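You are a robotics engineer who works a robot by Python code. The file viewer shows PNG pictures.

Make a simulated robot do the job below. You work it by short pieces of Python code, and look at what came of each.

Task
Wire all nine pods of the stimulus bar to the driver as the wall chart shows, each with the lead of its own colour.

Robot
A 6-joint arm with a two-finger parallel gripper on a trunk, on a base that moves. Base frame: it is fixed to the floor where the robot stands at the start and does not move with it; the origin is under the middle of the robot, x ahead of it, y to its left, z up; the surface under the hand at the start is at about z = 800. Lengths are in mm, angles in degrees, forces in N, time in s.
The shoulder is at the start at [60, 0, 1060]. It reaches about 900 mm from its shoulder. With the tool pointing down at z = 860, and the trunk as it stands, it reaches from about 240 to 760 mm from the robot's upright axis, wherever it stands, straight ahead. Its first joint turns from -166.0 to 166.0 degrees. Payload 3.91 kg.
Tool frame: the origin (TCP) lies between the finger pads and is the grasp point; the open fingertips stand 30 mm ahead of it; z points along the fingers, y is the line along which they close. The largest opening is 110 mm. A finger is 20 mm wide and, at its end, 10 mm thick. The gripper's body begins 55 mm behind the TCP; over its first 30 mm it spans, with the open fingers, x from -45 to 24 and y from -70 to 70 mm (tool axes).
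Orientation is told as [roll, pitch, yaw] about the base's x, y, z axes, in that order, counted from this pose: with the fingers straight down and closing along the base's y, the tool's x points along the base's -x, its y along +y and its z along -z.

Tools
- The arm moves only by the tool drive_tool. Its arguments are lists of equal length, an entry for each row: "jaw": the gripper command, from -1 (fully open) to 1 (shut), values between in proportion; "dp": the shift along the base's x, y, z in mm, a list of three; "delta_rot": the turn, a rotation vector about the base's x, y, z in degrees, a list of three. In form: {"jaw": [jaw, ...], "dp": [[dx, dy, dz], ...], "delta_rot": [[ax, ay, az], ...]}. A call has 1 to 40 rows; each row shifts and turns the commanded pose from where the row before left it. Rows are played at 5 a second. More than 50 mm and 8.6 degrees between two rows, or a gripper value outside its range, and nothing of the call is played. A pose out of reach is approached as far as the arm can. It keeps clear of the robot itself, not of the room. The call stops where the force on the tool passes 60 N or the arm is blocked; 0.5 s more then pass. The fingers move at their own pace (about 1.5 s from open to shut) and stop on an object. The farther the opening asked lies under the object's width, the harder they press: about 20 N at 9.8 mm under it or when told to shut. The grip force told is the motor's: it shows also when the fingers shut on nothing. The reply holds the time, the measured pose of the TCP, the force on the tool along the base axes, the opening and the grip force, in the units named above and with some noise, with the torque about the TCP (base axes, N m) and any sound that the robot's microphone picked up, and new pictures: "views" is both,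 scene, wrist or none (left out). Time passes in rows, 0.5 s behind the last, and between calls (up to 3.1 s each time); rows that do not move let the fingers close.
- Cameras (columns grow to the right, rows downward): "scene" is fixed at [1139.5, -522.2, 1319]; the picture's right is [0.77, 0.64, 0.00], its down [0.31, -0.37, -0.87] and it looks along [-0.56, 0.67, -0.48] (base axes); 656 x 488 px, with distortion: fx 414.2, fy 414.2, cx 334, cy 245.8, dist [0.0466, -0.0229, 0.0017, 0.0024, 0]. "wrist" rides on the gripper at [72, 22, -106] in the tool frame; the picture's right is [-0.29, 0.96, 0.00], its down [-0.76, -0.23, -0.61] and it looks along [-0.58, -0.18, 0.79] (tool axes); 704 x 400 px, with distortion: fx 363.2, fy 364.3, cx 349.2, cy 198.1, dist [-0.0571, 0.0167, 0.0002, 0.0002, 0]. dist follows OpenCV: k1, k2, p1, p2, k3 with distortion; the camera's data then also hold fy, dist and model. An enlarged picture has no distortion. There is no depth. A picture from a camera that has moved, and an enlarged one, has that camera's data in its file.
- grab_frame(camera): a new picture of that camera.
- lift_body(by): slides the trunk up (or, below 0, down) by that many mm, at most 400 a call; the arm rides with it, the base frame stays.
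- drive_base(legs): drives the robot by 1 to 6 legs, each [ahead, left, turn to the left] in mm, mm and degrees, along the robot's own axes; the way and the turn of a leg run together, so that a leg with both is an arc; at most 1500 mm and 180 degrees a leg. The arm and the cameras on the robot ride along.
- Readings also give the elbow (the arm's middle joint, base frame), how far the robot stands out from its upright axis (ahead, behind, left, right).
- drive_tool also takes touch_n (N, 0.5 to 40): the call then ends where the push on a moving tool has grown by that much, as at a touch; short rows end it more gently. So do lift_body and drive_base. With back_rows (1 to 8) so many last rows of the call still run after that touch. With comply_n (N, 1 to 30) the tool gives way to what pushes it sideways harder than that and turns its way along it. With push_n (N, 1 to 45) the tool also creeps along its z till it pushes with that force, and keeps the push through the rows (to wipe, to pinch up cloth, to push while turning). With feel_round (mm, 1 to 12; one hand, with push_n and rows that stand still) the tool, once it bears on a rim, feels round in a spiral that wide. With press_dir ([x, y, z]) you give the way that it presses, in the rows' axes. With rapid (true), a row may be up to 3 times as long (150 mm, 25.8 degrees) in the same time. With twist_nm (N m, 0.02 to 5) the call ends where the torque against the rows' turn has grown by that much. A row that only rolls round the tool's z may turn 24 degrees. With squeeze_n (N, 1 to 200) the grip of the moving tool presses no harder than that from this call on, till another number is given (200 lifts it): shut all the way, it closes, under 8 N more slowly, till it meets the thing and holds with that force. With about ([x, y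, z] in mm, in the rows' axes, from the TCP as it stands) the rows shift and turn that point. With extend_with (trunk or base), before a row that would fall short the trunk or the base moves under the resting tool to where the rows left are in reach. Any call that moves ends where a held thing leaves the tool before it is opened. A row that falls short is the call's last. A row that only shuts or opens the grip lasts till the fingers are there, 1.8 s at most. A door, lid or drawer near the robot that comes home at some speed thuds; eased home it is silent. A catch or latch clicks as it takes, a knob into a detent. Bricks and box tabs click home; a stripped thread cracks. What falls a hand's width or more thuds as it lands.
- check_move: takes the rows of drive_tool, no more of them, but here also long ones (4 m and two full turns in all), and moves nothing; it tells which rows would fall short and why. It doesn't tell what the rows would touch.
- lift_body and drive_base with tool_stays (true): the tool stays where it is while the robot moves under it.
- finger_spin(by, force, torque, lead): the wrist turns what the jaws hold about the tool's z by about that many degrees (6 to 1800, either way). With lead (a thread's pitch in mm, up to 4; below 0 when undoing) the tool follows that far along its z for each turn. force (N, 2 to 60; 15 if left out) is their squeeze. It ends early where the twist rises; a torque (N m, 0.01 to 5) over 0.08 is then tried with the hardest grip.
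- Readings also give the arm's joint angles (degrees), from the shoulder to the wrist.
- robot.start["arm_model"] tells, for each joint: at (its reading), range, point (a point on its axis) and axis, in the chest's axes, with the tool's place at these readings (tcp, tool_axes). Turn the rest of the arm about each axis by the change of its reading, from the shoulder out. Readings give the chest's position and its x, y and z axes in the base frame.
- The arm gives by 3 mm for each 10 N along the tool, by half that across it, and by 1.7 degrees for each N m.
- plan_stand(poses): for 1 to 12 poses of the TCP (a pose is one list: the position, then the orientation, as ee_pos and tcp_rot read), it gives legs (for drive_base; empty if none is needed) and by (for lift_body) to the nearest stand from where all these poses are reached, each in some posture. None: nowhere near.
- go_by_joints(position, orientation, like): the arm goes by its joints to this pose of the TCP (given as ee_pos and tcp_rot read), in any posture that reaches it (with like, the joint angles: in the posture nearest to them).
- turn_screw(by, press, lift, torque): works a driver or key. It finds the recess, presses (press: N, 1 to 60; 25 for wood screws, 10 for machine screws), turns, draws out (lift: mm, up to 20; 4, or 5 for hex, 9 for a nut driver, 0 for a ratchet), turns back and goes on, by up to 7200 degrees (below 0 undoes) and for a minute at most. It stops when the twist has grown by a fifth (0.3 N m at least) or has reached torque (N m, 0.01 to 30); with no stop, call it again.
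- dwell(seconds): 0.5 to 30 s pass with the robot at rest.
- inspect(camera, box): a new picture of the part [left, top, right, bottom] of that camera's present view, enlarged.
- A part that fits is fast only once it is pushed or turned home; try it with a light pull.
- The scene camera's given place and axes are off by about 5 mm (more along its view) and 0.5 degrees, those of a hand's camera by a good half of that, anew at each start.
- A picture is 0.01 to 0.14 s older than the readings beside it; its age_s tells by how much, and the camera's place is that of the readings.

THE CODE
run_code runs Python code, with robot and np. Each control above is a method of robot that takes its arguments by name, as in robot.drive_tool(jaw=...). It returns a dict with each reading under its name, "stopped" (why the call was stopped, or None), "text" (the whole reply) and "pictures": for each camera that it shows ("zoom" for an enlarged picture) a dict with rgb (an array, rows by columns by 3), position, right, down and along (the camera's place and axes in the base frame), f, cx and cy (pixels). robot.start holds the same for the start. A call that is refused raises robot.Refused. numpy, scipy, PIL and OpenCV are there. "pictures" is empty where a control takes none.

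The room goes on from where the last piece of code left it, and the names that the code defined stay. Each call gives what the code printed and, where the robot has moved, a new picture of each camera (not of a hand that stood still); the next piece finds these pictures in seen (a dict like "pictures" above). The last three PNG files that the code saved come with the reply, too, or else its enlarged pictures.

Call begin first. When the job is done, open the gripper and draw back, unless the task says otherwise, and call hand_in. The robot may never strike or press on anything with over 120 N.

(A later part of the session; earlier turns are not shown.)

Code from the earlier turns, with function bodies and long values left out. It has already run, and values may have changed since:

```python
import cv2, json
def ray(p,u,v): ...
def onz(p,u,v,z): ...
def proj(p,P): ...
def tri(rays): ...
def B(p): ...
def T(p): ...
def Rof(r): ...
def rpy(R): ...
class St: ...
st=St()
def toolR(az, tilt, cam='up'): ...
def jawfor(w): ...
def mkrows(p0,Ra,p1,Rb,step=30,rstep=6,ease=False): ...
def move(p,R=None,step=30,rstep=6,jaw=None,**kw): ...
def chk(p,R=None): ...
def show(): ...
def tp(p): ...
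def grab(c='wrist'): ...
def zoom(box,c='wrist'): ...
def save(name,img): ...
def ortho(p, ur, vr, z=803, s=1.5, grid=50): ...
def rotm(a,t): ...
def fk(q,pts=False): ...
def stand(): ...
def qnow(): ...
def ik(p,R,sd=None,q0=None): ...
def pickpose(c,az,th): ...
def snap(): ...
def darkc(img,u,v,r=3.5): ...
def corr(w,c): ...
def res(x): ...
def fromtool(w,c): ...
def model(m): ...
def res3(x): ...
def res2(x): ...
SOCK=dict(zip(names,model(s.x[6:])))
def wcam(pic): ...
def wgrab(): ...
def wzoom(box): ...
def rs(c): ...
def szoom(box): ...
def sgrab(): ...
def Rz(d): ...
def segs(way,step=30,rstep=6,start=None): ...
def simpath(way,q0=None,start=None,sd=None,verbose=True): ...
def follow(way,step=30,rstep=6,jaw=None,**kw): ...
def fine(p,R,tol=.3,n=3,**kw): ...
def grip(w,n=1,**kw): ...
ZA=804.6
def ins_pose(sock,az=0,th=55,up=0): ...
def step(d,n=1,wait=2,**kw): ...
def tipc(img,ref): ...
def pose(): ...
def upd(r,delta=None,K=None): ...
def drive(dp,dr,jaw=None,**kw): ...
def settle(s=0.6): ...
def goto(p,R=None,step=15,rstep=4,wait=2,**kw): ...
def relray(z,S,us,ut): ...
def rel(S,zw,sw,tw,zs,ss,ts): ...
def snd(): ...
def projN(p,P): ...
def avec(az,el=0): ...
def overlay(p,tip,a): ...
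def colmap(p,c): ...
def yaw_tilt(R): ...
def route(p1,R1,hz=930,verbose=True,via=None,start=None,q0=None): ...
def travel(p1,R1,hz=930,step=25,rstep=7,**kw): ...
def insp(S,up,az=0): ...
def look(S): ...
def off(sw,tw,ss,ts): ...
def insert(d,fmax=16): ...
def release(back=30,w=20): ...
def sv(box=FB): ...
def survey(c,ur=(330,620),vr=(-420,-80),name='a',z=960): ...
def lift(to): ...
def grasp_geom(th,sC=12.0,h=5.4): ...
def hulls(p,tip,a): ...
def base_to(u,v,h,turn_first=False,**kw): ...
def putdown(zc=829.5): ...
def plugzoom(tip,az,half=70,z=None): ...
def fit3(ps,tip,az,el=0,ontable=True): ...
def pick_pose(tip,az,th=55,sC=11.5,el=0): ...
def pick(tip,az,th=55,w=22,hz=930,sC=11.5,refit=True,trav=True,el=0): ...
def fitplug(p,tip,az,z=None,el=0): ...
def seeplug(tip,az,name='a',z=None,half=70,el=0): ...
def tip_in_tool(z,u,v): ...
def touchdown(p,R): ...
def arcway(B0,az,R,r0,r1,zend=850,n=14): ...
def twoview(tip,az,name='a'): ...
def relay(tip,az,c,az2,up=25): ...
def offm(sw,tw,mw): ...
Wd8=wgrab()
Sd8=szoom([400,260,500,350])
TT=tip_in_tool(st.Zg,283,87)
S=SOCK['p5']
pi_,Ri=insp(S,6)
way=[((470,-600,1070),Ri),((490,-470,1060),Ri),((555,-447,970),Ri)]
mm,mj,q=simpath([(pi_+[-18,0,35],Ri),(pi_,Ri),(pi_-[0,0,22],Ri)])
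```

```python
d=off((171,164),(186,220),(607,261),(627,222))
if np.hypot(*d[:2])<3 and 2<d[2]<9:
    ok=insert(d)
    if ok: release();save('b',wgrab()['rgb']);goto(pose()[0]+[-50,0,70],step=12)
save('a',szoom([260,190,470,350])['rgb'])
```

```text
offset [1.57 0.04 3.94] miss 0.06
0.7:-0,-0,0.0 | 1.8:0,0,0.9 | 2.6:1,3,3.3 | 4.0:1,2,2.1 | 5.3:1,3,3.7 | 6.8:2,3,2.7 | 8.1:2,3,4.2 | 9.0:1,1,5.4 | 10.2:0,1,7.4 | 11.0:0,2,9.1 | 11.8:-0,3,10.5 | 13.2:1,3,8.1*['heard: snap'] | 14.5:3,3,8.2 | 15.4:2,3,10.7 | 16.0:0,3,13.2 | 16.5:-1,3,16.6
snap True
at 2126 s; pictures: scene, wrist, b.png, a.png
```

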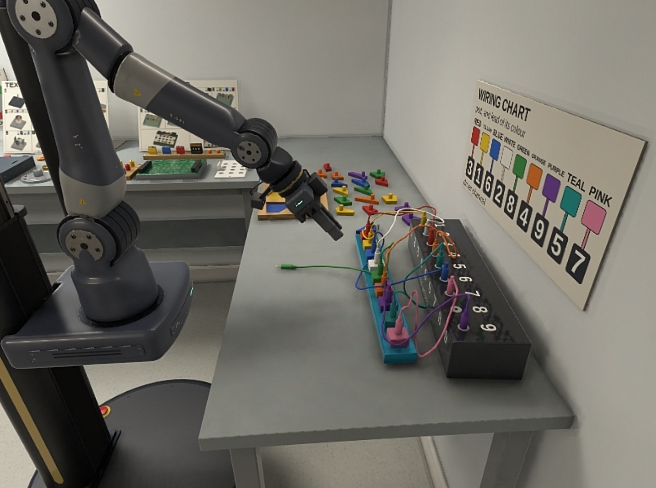

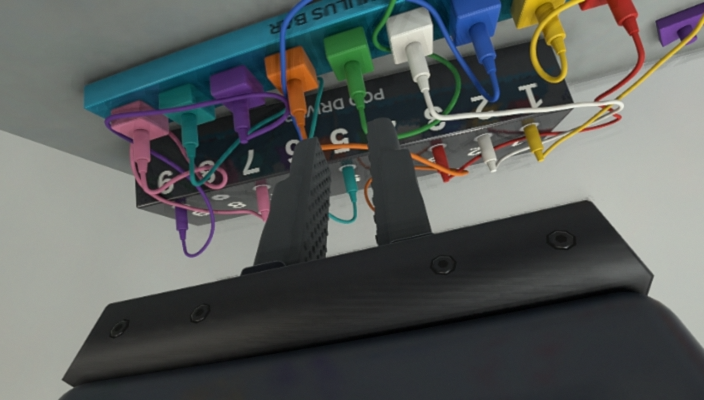

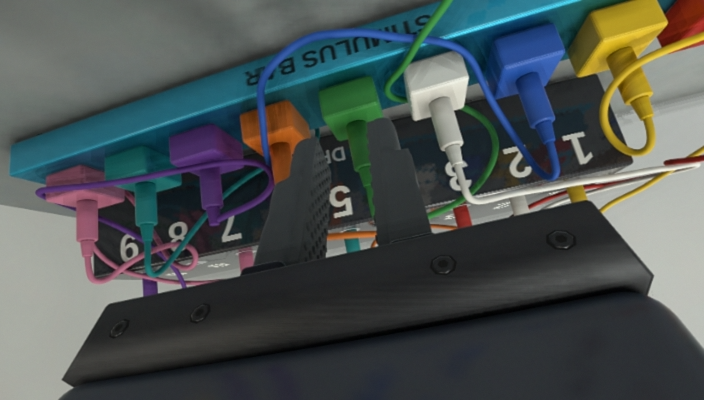

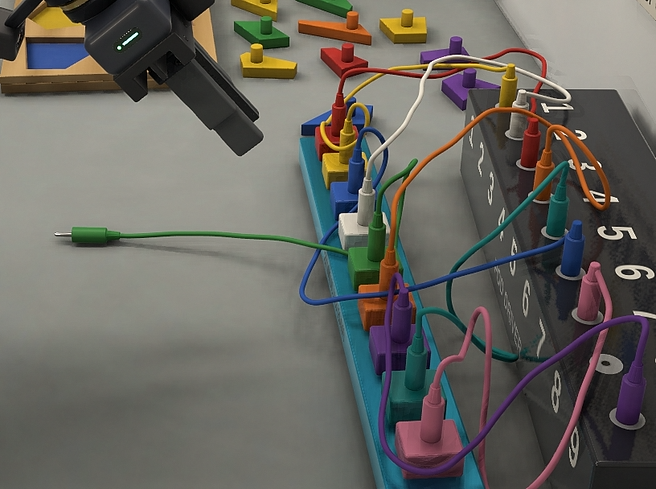

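```python
def cmask(rgb,kind):
    h=cv2.cvtColor(rgb,cv2.COLOR_RGB2HSV).astype(int);H,S_,V=h[...,0],h[...,1],h[...,2]
    if kind=='pink': return ((H>160)|(H<2))&(S_>70)&(V>90)
    if kind=='purple': return (H>130)&(H<150)&(S_>110)&(V>45)
def tricurve(Za,ptsa,Zb,ptsb):
    # polyline in b, points in a
    pb=np.array(ptsb,float);L=np.r_[0,np.cumsum(np.linalg.norm(np.diff(pb,axis=0),axis=1))];t=np.linspace(0,L[-1],300)
    rb=[ray(Zb,np.interp(x,L,pb[:,0]),np.interp(x,L,pb[:,1])) for x in t];out=[]
    for pa in ptsa:
        ra=ray(Za,*pa);best=min(((tri([ra,r])) for r in rb),key=lambda x:np.max(x[1]));out.append(best[0]);print(pa,best[0].round(1),np.round(np.max(best[1]),1))
    return np.array(out)
print('pink');PK=tricurve(Wd8,[(480,77),(450,73),(420,69),(390,62),(360,50),(335,35),(315,15)],Sd8,[(347,103),(364,140),(367,175),(357,215),(340,265),(320,325),(297,395),(275,440),(240,482)])
print('purple');PU=tricurve(Wd8,[(398,120),(410,102),(416,80),(417,55),(415,25),(411,3)],Sd8,[(422,262),(431,225),(430,195),(415,186),(385,188),(345,205),(290,243),(230,287),(190,330),(150,385)])
print(proj(Wd8,SOCK['d8']),proj(Sd8,SOCK['d8']))
travel((415,-355,930),toolR(0,-10,'down'),hz=980);settle()
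W=wgrab();save('a',ortho(W,(300,560),(-470,-210),z=ZA,s=2.5))
```

```text
pink
(480, 77) [ 709.  -583.   908.6] 0.0
(450, 73) [ 708.9 -601.1  899.2] 0.0
(420, 69) [ 699.1 -621.   896.2] 0.0
(390, 62) [ 688.2 -639.7  892.2] 0.1
(360, 50) [ 677.7 -656.8  884.3] 0.1
(335, 35) [ 669.1 -669.9  874.3] 0.1
(315, 15) [ 660.4 -679.   861.7] 0.0
purple
(398, 120) [ 705.4 -643.9  925.4] 0.8
(410, 102) [ 716.8 -632.2  908.4] 0.0
(416, 80) [ 695.2 -626.   906.3] 0.0
(417, 55) [ 686.  -621.9  894.5] 0.1
(415, 25) [ 674.1 -619.3  880.9] 0.1
(411, 3) [ 664.9 -619.   871.9] 0.0
[412.91  52.  ] [360.99 265.53]
route margin 32 jump 3 yaw 0 mode 0 [-9. 22. 93.  2. 75.  8.]
at 2131 s; pictures: scene, wrist, a.png
```

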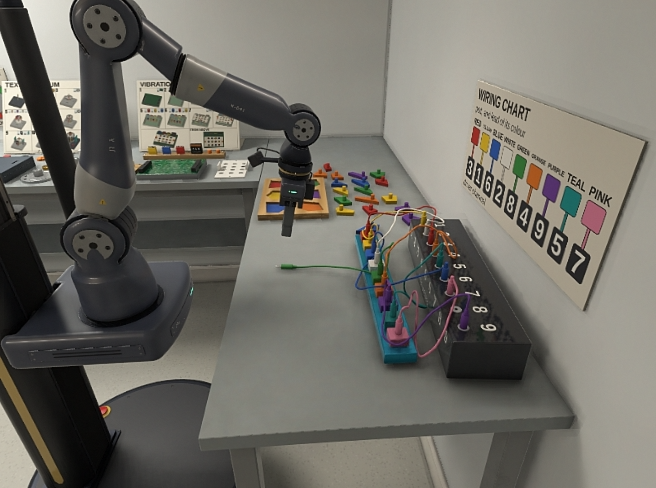

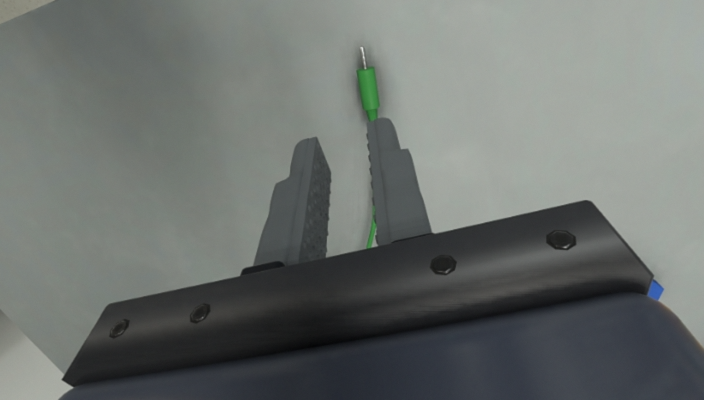

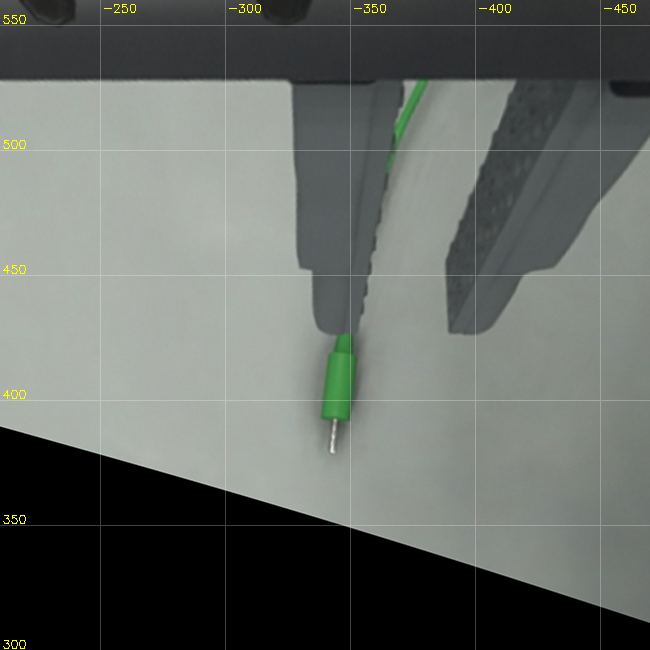

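```python
gt,ga=seeplug((379,-343),174,None)
goto((430,-380,1040),toolR(0,0,'down'),step=15)
base_to(55,-455,0)
grip(None)
Rv=toolR(0,5,'down')
way=[((600,-560,1050),Rv),((725,-615,1010),Rv)]
mm,mj,q=simpath(way);simpath(way+[((725,-615,911),Rv)])
if mm>3:
    follow(way,step=15,rstep=4);settle(1);show()
    Wd8=wgrab();Sd8=szoom([400,260,500,350]);save('a',Sd8['rgb'])
```

```text
plug [ 378.61 -342.57  804.6 ] az 173.5 score 0.88
base None [  54.09 -455.15   -0.8   949.3 ] []
margin 20 maxjump 7 min|q6| 83 end [ 14.  54.  26.   1.  95. -15.]
margin 20 maxjump 7 min|q6| 79 end [ 14.  56.  40.   1.  79. -15.]
t 2141.2 p [ 726.08 -613.87 1009.23] z [ 0.09  0.   -1.  ] x [-1.   -0.01 -0.09] F [-0.05 -0.02 -0.21] open 0.0 gf 13.6 q [14.2, 54.1, 0.0, 26.4, 1.3, 94.7, -14.8]
at 2141 s; pictures: scene, wrist, a.png
```

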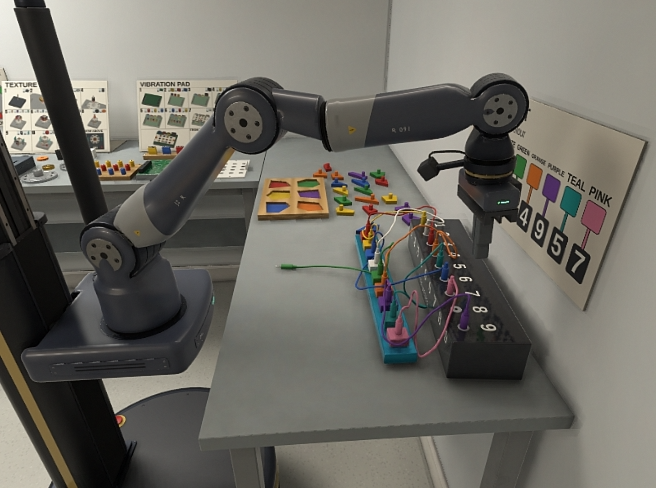

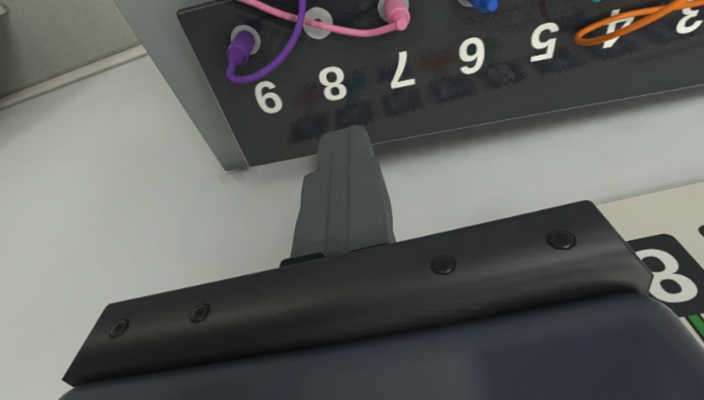

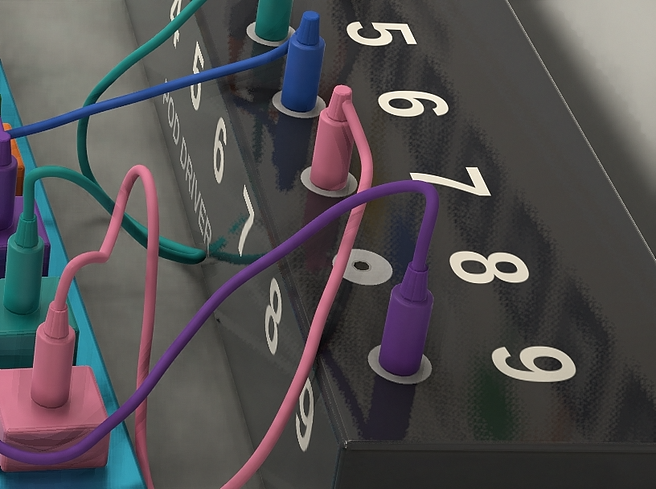

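```python
print('purple');PU=tricurve(Wd8,[(232,72),(243,79),(262,74),(280,60),(293,40),(300,20),(304,3)],Sd8,[(422,262),(431,225),(430,195),(415,186),(385,188),(345,205),(290,243),(230,287),(190,330),(150,385)])
print('pink');PK=tricurve(Wd8,[(385,30),(360,33),(335,29),(310,23),(280,13),(255,4)],Sd8,[(347,103),(364,140),(367,175),(357,215),(340,265),(320,325),(297,395),(275,440),(240,482)])
print(proj(Wd8,SOCK['d8']))
goto((728,-615,930),Rv,step=10,wait=0);goto((728,-615,914),Rv,step=4,touch_n=3);settle(.8);show()
save('a',szoom([400,240,520,350])['rgb'])
```

```text
purple
(232, 72) [ 700.3 -668.2  923.9] 0.0
(243, 79) [ 702.3 -660.8  933.4] 0.1
(262, 74) [ 706.5 -653.9  923. ] 0.0
(280, 60) [ 709.9 -647.9  900.1] 0.0
(293, 40) [ 697.4 -633.3  914.5] 0.1
(300, 20) [ 691.4 -627.6  905.9] 0.1
(304, 3) [ 686.1 -623.9  897. ] 0.1
pink
(385, 30) [ 708.9 -585.6  908.5] 0.0
(360, 33) [ 709.5 -599.2  898.9] 0.0
(335, 29) [ 703.8 -612.1  897.1] 0.0
(310, 23) [ 697.  -624.7  895.6] 0.0
(280, 13) [ 688.1 -639.6  890.7] 0.0
(255, 4) [ 680.4 -652.2  885.8] 0.0
[319.02  22.7 ]
t 2145.6 p [ 727.97 -615.25  913.85] z [ 0.09  0.   -1.  ] x [-1.   -0.01 -0.09] F [ 0.28 -0.01  0.4 ] open 0.0 gf 14.1 q [14.4, 55.9, 0.0, 39.2, 1.3, 80.1, -15.3]
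at 2146 s; pictures: scene, wrist, a.png
```

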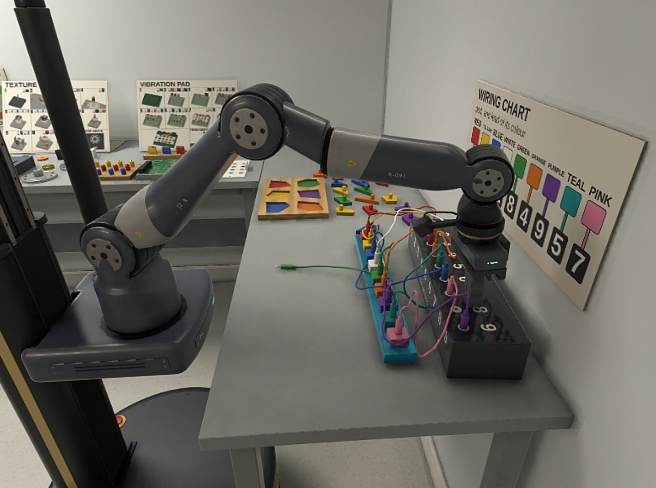

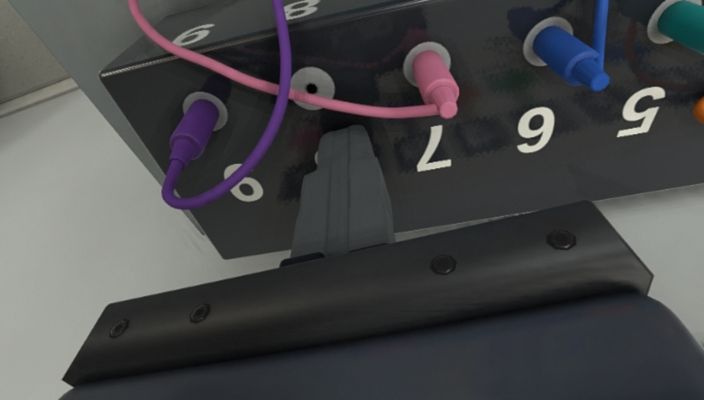

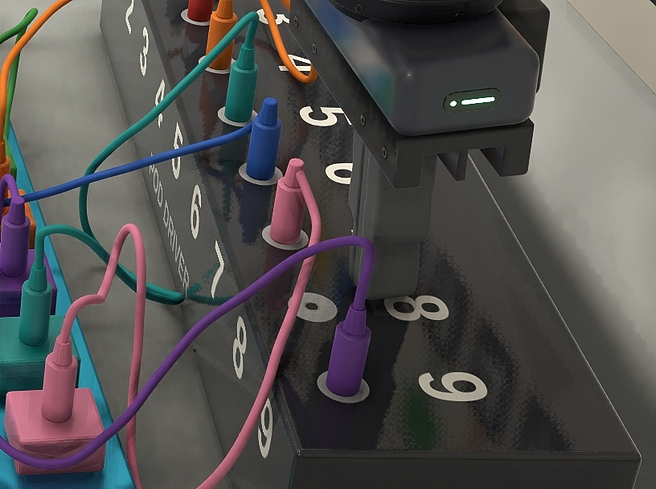

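```python
goto((680,-612,913),Rv,step=4,touch_n=3);print(st.r['stopped']);settle(1.5);show()
a=szoom([400,240,520,350])['rgb'];wa=wgrab()['rgb']
goto((722,-615,916),Rv,step=4,touch_n=3);settle(1)
save('a',np.hstack([a,szoom([400,240,520,350])['rgb']]));save('b',wa)
```

```text
None
t 2150.3 p [ 680.19 -611.72  913.21] z [ 0.09 -0.   -1.  ] x [-1.    0.01 -0.09] F [0.19 0.12 0.12] open 0.0 gf 13.4 q [15.3, 47.3, 0.0, 54.8, 1.3, 73.1, -15.8]
at 2154 s; pictures: scene, wrist, a.png, b.png
```

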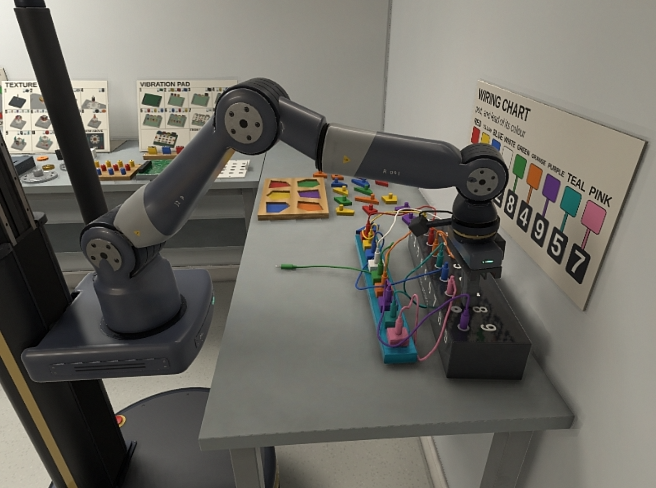

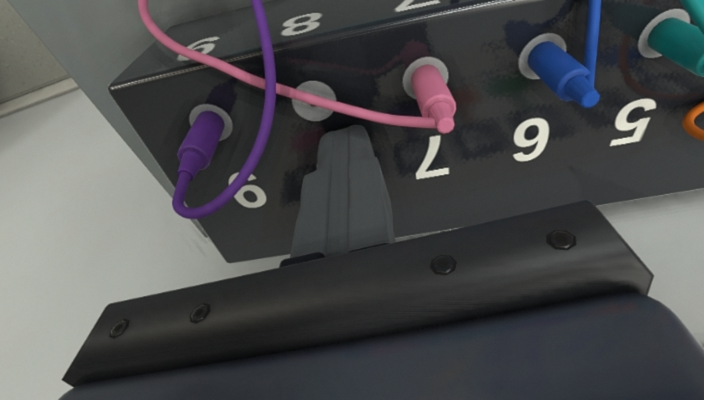

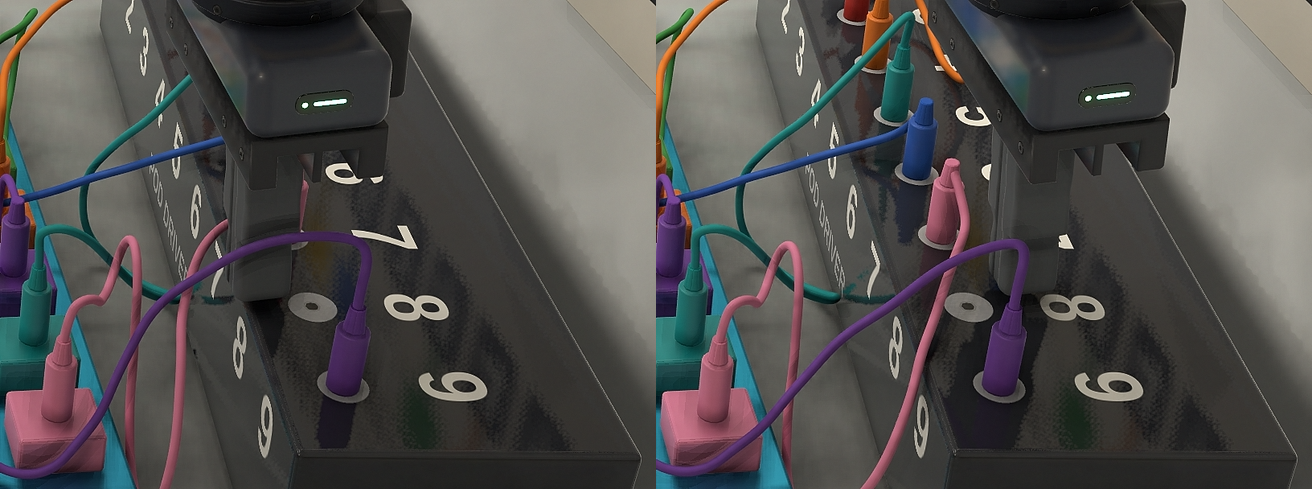

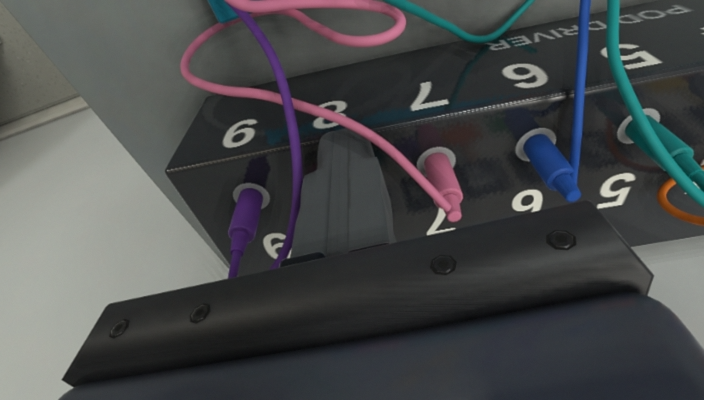

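```python
goto((725,-615,1000),Rv,step=10,wait=0)
way=[((600,-540,1050),Rv),((470,-400,1030),toolR(0,0,'down'))]
mm,mj,q=simpath(way)
if mm>3:
    follow(way,step=15,rstep=4)
    base_to(-15,-420,0)
    grip(22)
    for th in (47,51,55):
        pp,Rp=pick_pose(gt,ga,th,8,0);print(th,pp,ik(pp,Rp),ik(pp+[0,0,45],Rp)[1])
    for az_ in (150,130,110):
        pp,Rp=pick_pose(np.array([390,-310,ZA]),az_,55,8,0);print(az_,pp,ik(pp,Rp),ik(pp+[0,0,45],Rp)[1])
```

```text
margin 24 maxjump 7 min|q6| 81 end [-10.  10.  89.  -0.  81.   9.]
base None [ -14.74 -421.55   -0.7   948.7 ] []
47 [ 427.41 -348.12  826.97] (array([ -6.89,  54.35,  71.04,   9.39, 100.79,  10.53]), np.float64(14.20521665120296)) 9.028761431267895
51 [ 429.3  -348.34  825.85] (array([ -6.63,  56.92,  68.29,   9.95, 104.94,  10.51]), np.float64(10.061152892852775)) 5.106332600964606
55 [ 431.11 -348.54  824.6 ] (array([ -6.4 ,  59.49,  65.6 ,  10.53, 109.01,  10.56]), np.float64(5.985115339864166)) 1.2567453492927996
150 [ 435.76 -336.42  824.6 ] (array([ -0.95,  57.15,  70.67,  24.94, 101.98,  24.04]), np.float64(13.018996346911123)) 8.515735560344012
130 [ 423.96 -350.48  824.6 ] (array([ 5.9 , 52.1 , 81.71, 34.25, 91.86, 29.78]), np.float64(23.136963484021422)) 18.657913445162464
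110 [ 408.07 -359.65  824.6 ] (array([11.99, 46.39, 94.54, 44.33, 80.41, 32.59]), np.float64(34.58563680662911)) 30.164156816907663
at 2164 s; pictures: scene, wrist
```

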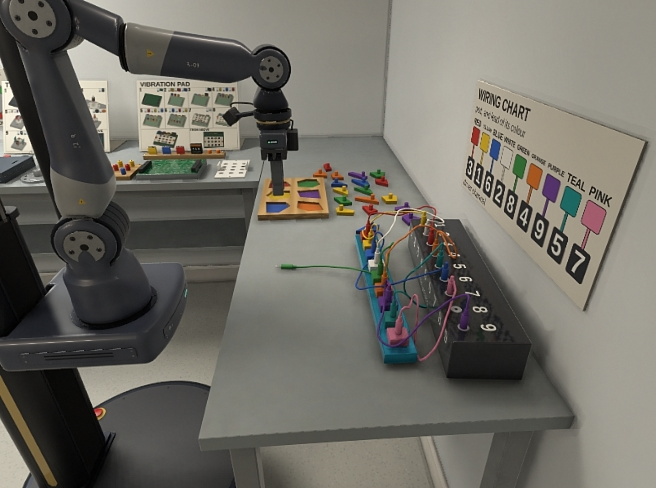

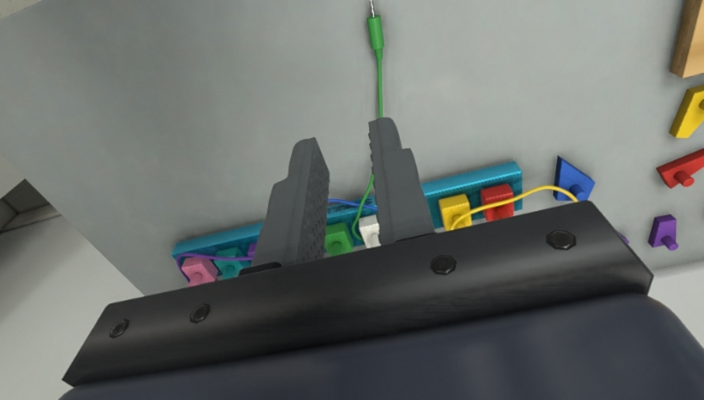

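```python
goto((415,-350,935),toolR(0,-10,'down'),step=15);settle()
gt,ga=seeplug(gt,ga,None)
relay(gt,ga,(405,-325),122,up=15)
goto((425,-325,930),toolR(0,-10,'down'),step=12,rstep=6);settle()
gt,ga=seeplug((392,-304),122,'a')
pp,Rp=pick_pose(gt,ga,55,8,0);print(pp,ik(pp,Rp))
```

```text
plug [ 380.2 -341.6  804.6] az 173.4 score 0.89
route margin 38 jump 3 yaw -7 mode 0 [-13.  23. 102.  -0.  55.  19.]
plug [ 379.09 -342.86  804.6 ] az 173.5 score 0.92
touch dz 0.2 [1.1  0.66 3.55] open 10.6 19.7
t 2182.7 p [ 405.17 -345.41  859.01] z [ 0. -0. -1.] x [-0.99  0.11 -0.  ] F [0.  0.  0.7] open 10.6 gf 20.1 q [-12.6, 24.3, 0.0, 103.6, 0.0, 52.0, 18.4]
put [ 405.6  -325.14  830.21] [-0.36 -0.02  1.93]
code54:32: RuntimeWarning: invalid value encountered in scalar divide
  return -(m*(2*M-1)).sum()/m.sum()
plug [ 408.04 -248.44  804.6 ] az 55.5 score 1.00
[ 378.15 -292.01  824.6 ] (array([  1.2 ,  32.4 , 130.78, 110.32,  47.37,  19.38]), np.float64(21.21772536952713))
at 2196 s; pictures: scene, wrist, b.png, a.png
```

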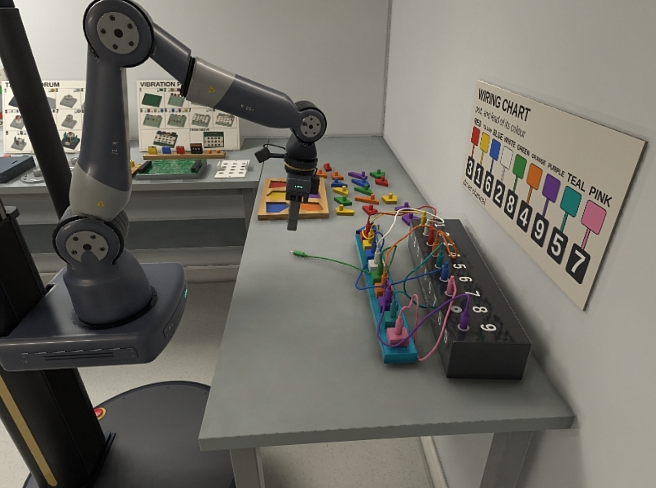

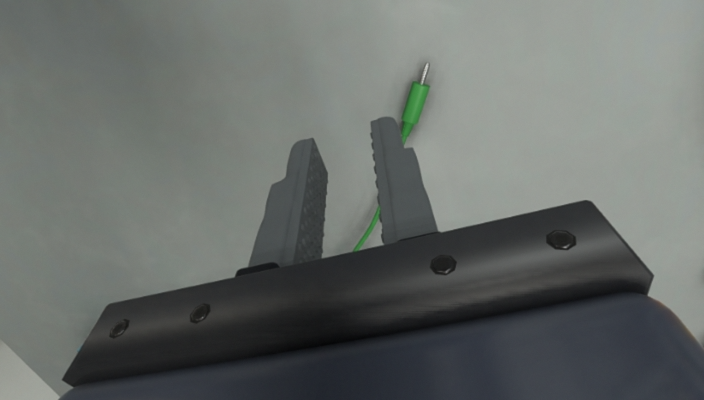

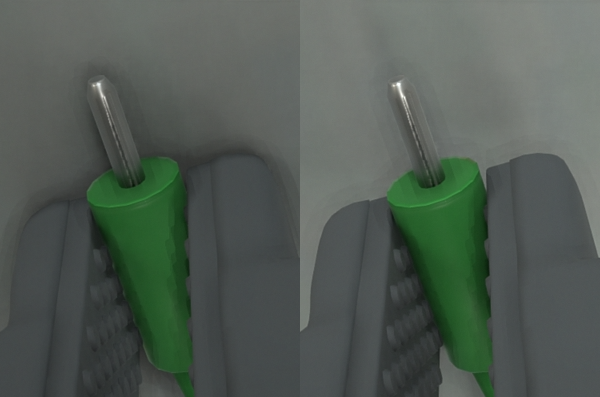

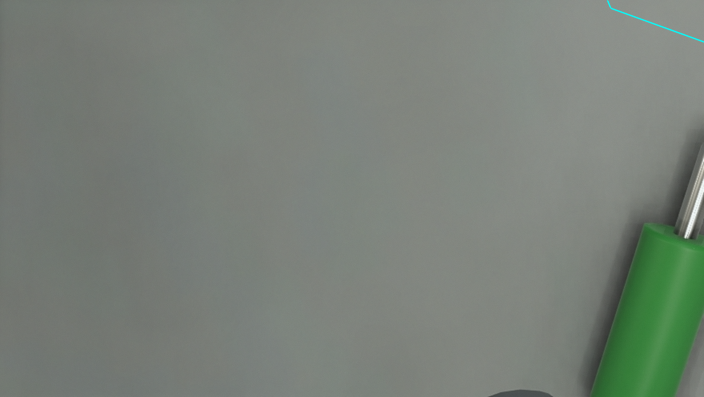

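```python
goto((445,-290,930),toolR(0,-10,'down'),step=12);settle(1)
W=wgrab();save('c',ortho(W,(350,550),(-400,-200),z=ZA,s=3))
gt,ga=seeplug((408,-284),148,'a')
for th in (51,55):
    pp,Rp=pick_pose(gt,ga,th,8,0);print(pp,ik(pp,Rp),ik(pp+[0,0,45],Rp)[1], pp-250*Rp[:,2])
```

```text
plug [ 354.8  -280.96  804.6 ] az 172.0 score 0.80
[ 405.32 -288.08  825.85] (array([-12.94,  55.03,  72.3 ,  15.91, 101.45,  16.33]), np.float64(13.546985368555198)) 8.58029292604013 [ 597.71 -315.16  983.18]
[ 407.12 -288.33  824.6 ] (array([-12.55,  57.54,  69.83,  16.76, 105.34,  16.29]), np.float64(9.657492599396306)) 4.9251977733514565 [ 609.91 -316.88  967.99]
at 2199 s; pictures: scene, wrist, c.png, a.png
```

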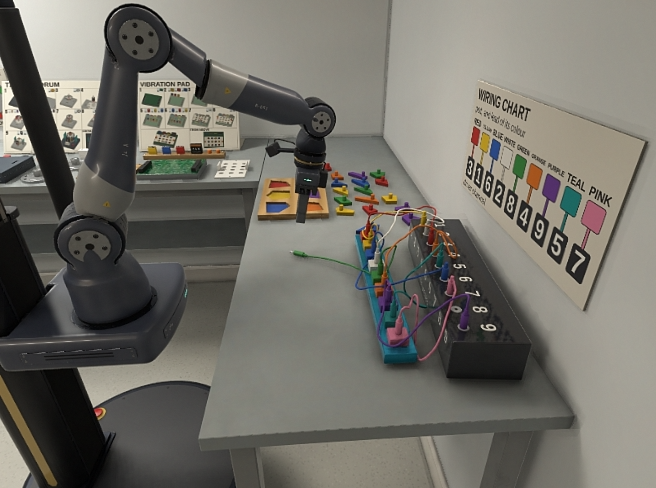

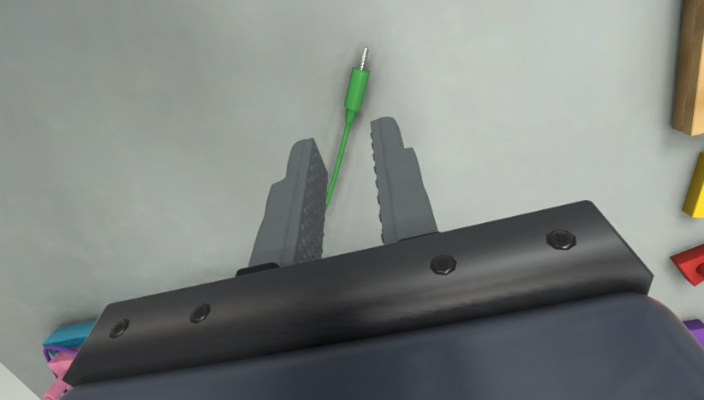

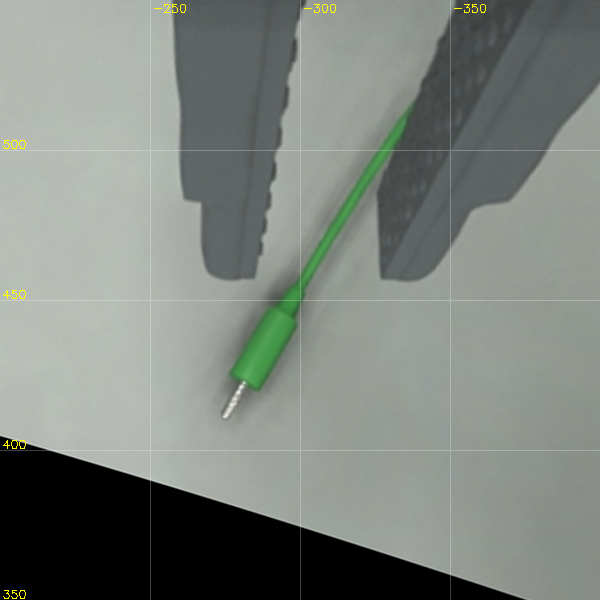

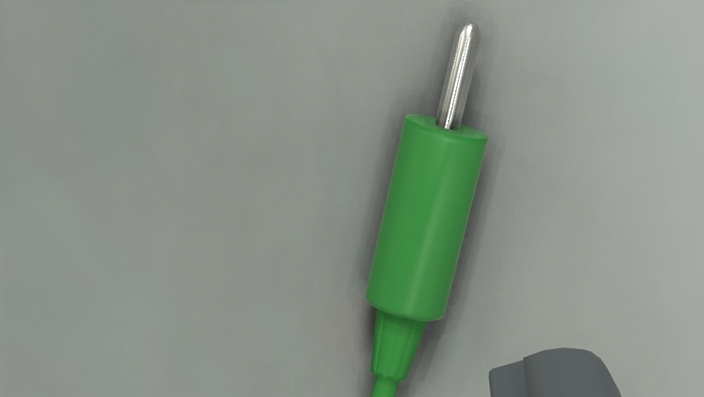

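```python
gt,ga=seeplug((411,-274),150,None)
relay(gt,ga,(372,-272),140,up=12)
goto((395,-262,930),toolR(0,-10,'down'),step=12,rstep=6);settle(1.5)
W=wgrab();save('a',ortho(W,(300,500),(-360,-160),z=ZA,s=3))
```

```text
plug [ 410.83 -274.41  804.6 ] az 149.9 score 0.92
route margin 36 jump 3 yaw -30 mode 0 [-20.  28.  94.  -0.  58.  49.]
plug [ 411.12 -274.32  804.6 ] az 149.8 score 0.91
touch dz 0.1 [ 0.89 -0.78  3.34] open 10.8 20.2
t 2212.9 p [ 434.44 -287.2   859.16] z [ 0.  0. -1.] x [-0.86  0.51 -0.  ] F [-0.36  0.21 -0.2 ] open 10.7 gf 19.7 q [-19.6, 29.5, 0.0, 95.6, 0.1, 54.8, 49.4]
put [ 371.58 -273.04  830.01] [1.08 0.66 3.85]
at 2229 s; pictures: scene, wrist, b.png, a.png
```

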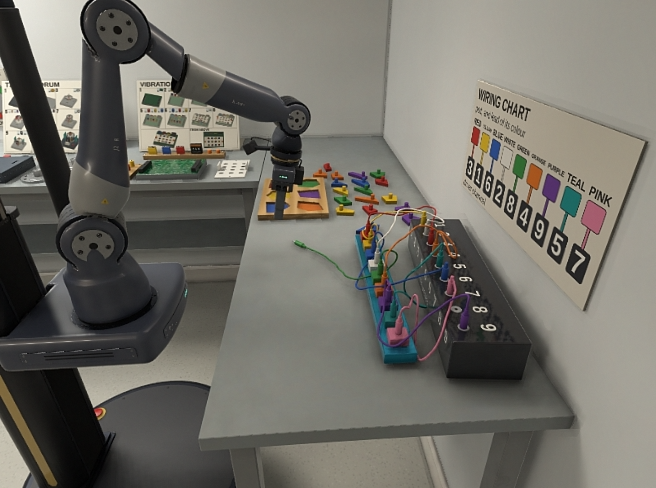

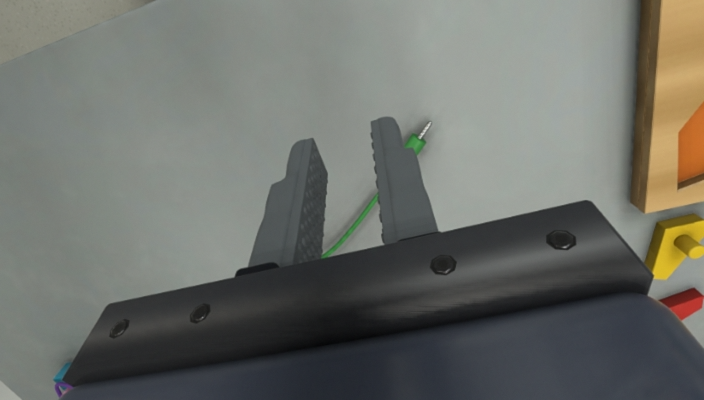

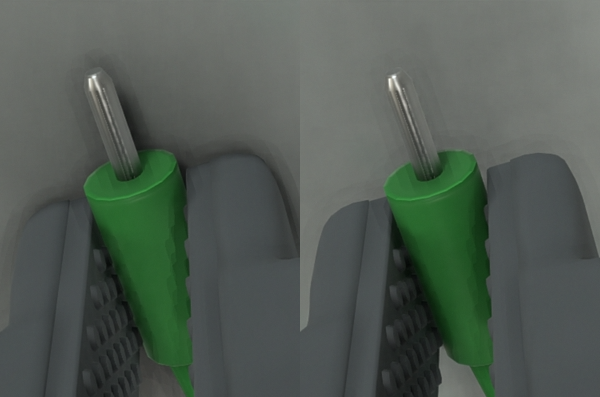

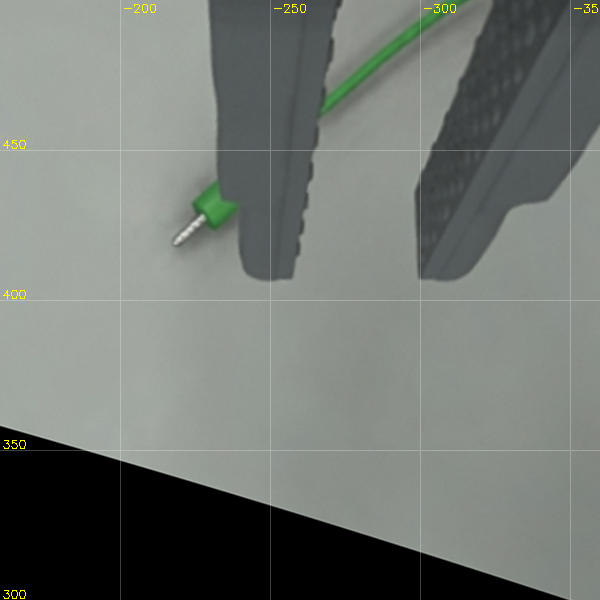

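```python
goto((452,-232,930),toolR(0,-10,'down'),step=12);settle(1)
gt,ga=seeplug((418,-218),132,'c')
pp,Rp=pick_pose(gt,ga,55,8.5,0);print(pp,ik(pp,Rp))
if np.hypot(gt[0]-418,gt[1]+218)<8 and abs(ga-132)<10:
    pick(gt,ga,th=55,sC=8.5,hz=940)
```

```text
plug [ 417.94 -218.71  804.6 ] az 132.8 score 0.94
[ 453.49 -257.13  824.6 ] (array([-5.3 , 55.73, 73.76, 40.08, 91.5 , 37.41]), np.float64(23.501028657131442))
route margin 13 jump 2 yaw -47 mode 0 [-5. 51. 73. 40. 95. 41.]
plug [ 415.28 -218.1   804.6 ] az 132.9 score 0.94
touch dz 0.8 [-1.99  0.1   2.38] open 10.8 19.7
t 2246.4 p [ 451.22 -256.17  854.73] z [-0.56  0.6  -0.58] x [-0.39  0.42  0.82] F [-0.21  0.07  0.1 ] open 10.8 gf 19.9 q [-5.3, 52.2, 0.0, 74.2, 40.1, 93.8, 39.3]
at 2246 s; pictures: scene, wrist, c.png, a.png, b.png
```

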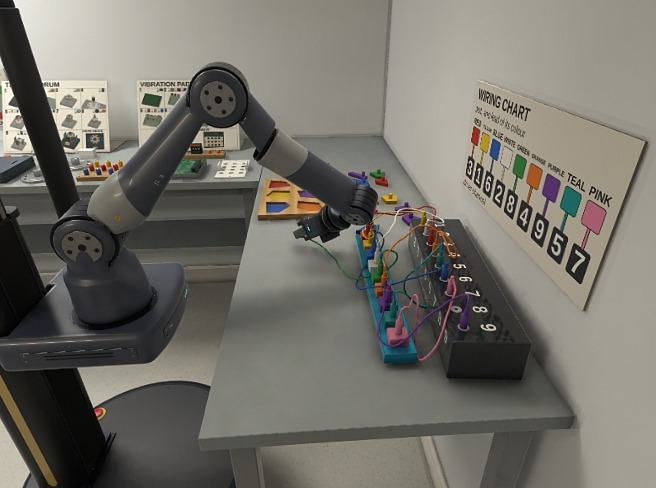

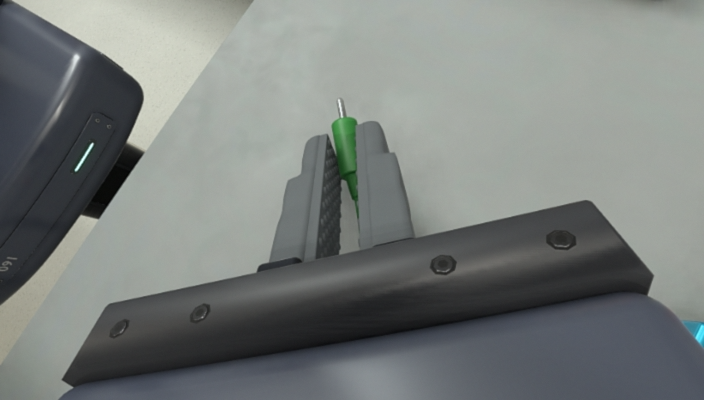

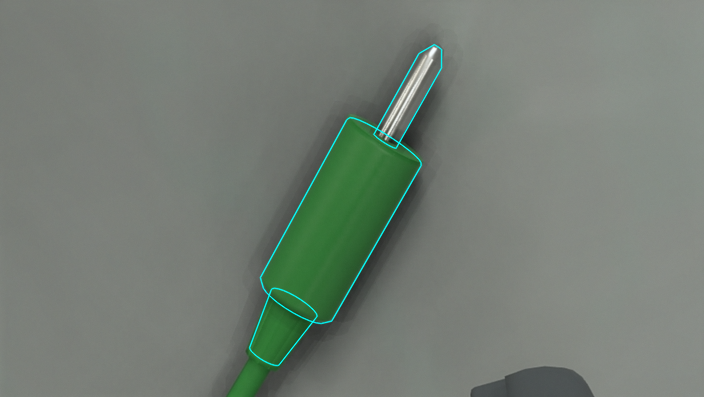

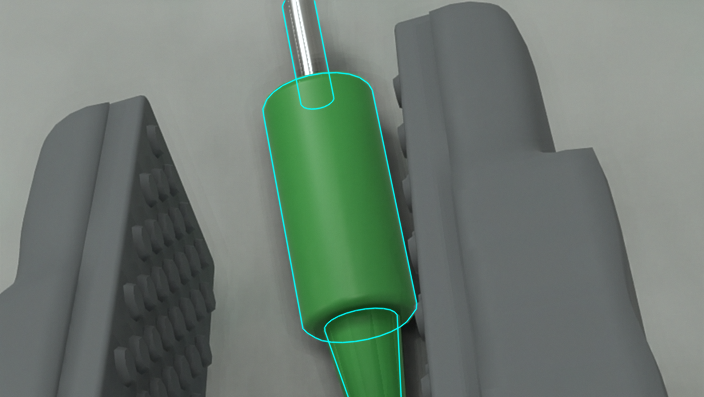

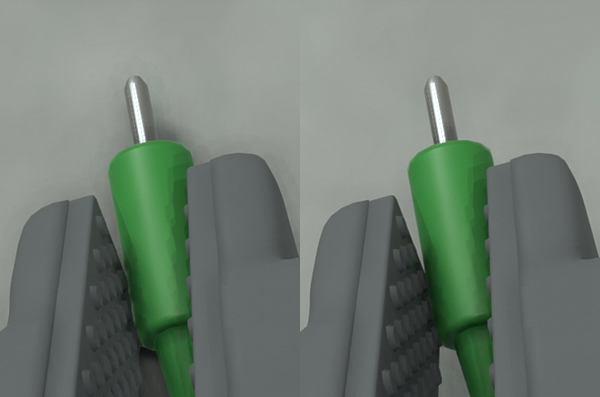

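```python
TT=tip_in_tool(st.Zg,284,78);print(TT)
S=SOCK['d8'];pi_,Ri=insp(S,6);print(pi_)
p,R=pose()
way=[((452,-280,930),toolR(135,42,'up')),((470,-340,1020),toolR(150,15,'up')),((500,-420,1090),toolR(168,-15,'up')),((540,-500,1140),Ri)]
mm,mj,q=simpath(way)
if mm>3:
    follow(way,step=8,rstep=4,touch_n=5);print(st.r['stopped']);settle(1.5);show()
    save('a',szoom([300,140,520,380])['rgb'])
```

```text
[13.77 -0.38 53.49]
[ 683.51 -621.66  935.88]
margin 19 maxjump 4 min|q6| 60 end [ 11.  12.  74.   8.  60. -13.]
None
t 2265.2 p [ 540.45 -498.48 1139.44] z [ 0.57 -0.01 -0.82] x [-0.82  0.   -0.57] F [ 0.11 -0.18 -0.12] open 10.8 gf 20.7 q [10.7, 12.3, 0.0, 73.5, 7.3, 60.1, -12.9]
at 2265 s; pictures: scene, wrist, a.png
```

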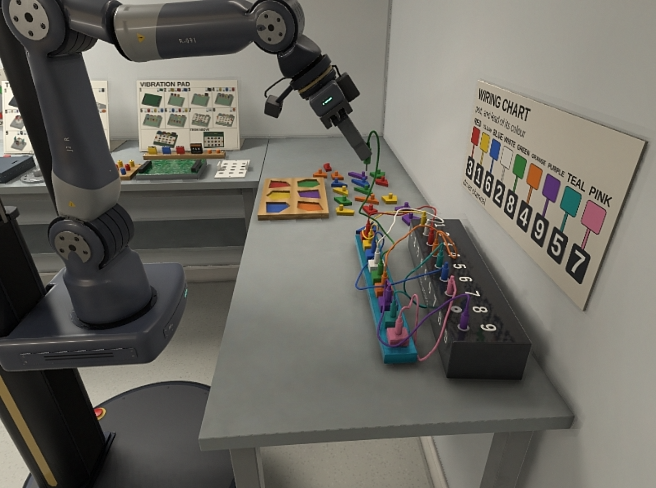

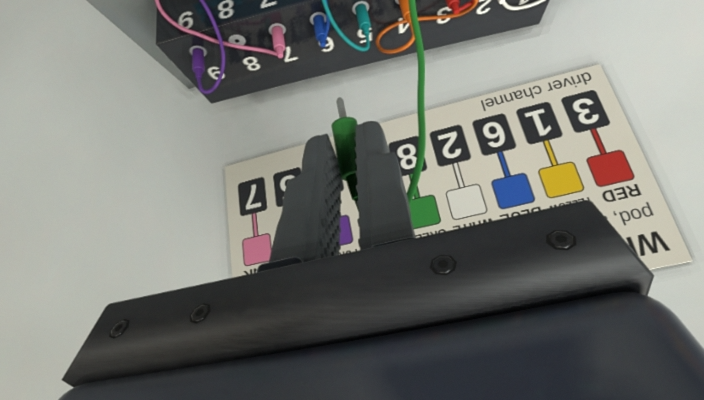

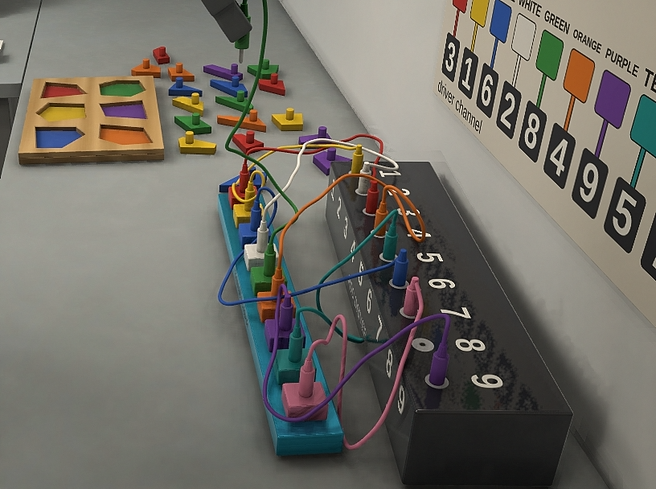

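```python
pb=pi_+[24,5,0]
way=[((610,-560,1110),Ri),((685,-615,1050),Ri),(pb+[0,0,40],Ri)]
mm,mj,q=simpath(way);simpath(way+[(pb+[0,0,-6],Ri)])
if mm>3:
    follow(way,step=8,rstep=4,touch_n=5);print(st.r['stopped']);settle(1.5);show()
    save('a',szoom([340,190,520,370])['rgb'])
```

```text
margin 45 maxjump 3 min|q6| 50 end [ 19.  48.  49.  14.  50. -26.]
margin 45 maxjump 3 min|q6| 44 end [ 19.  50.  53.  16.  44. -28.]
None
t 2279.3 p [ 707.15 -616.47  974.54] z [ 0.58 -0.   -0.82] x [-0.82 -0.   -0.58] F [ 0.15  0.11 -0.26] open 10.8 gf 20.3 q [19.1, 47.6, 0.0, 50.0, 14.7, 49.9, -26.1]
at 2279 s; pictures: scene, wrist, a.png
```

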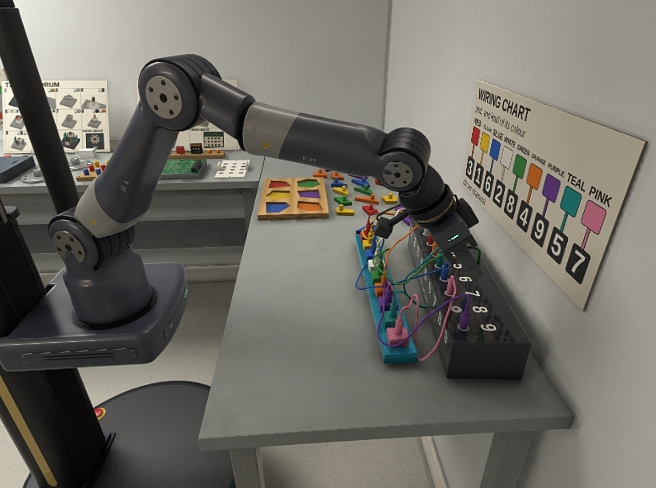

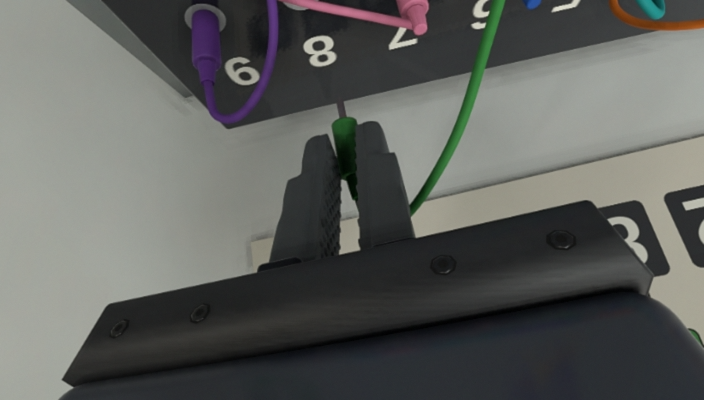

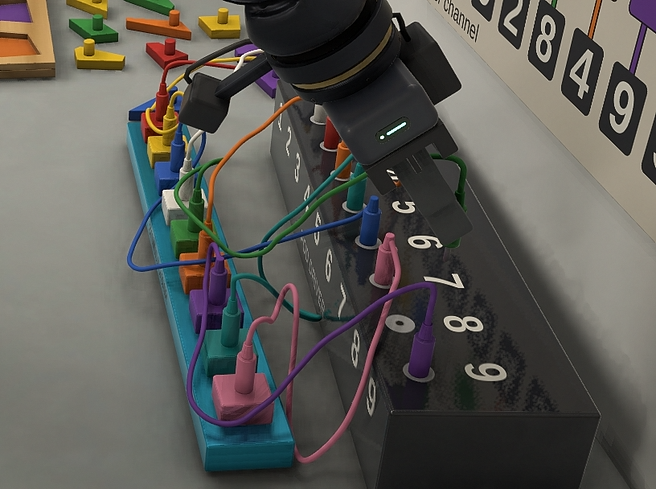

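```python
goto(pb+[0,0,8],Ri,step=6,touch_n=3,wait=0);goto(pb+[0,0,-2],Ri,step=3,touch_n=3);print(st.r['stopped']);settle(1);show()
save('a',szoom([420,270,500,340])['rgb']);save('b',wzoom([260,20,440,170])['rgb'])
```

```text
None
t 2283.2 p [ 707.46 -616.78  933.8 ] z [ 0.57  0.01 -0.82] x [-0.82  0.   -0.58] F [-0.26  0.17 -0.35] open 10.8 gf 20.2 q [19.2, 49.6, 0.0, 53.6, 16.7, 44.7, -28.4]
at 2283 s; pictures: scene, wrist, a.png, b.png
```

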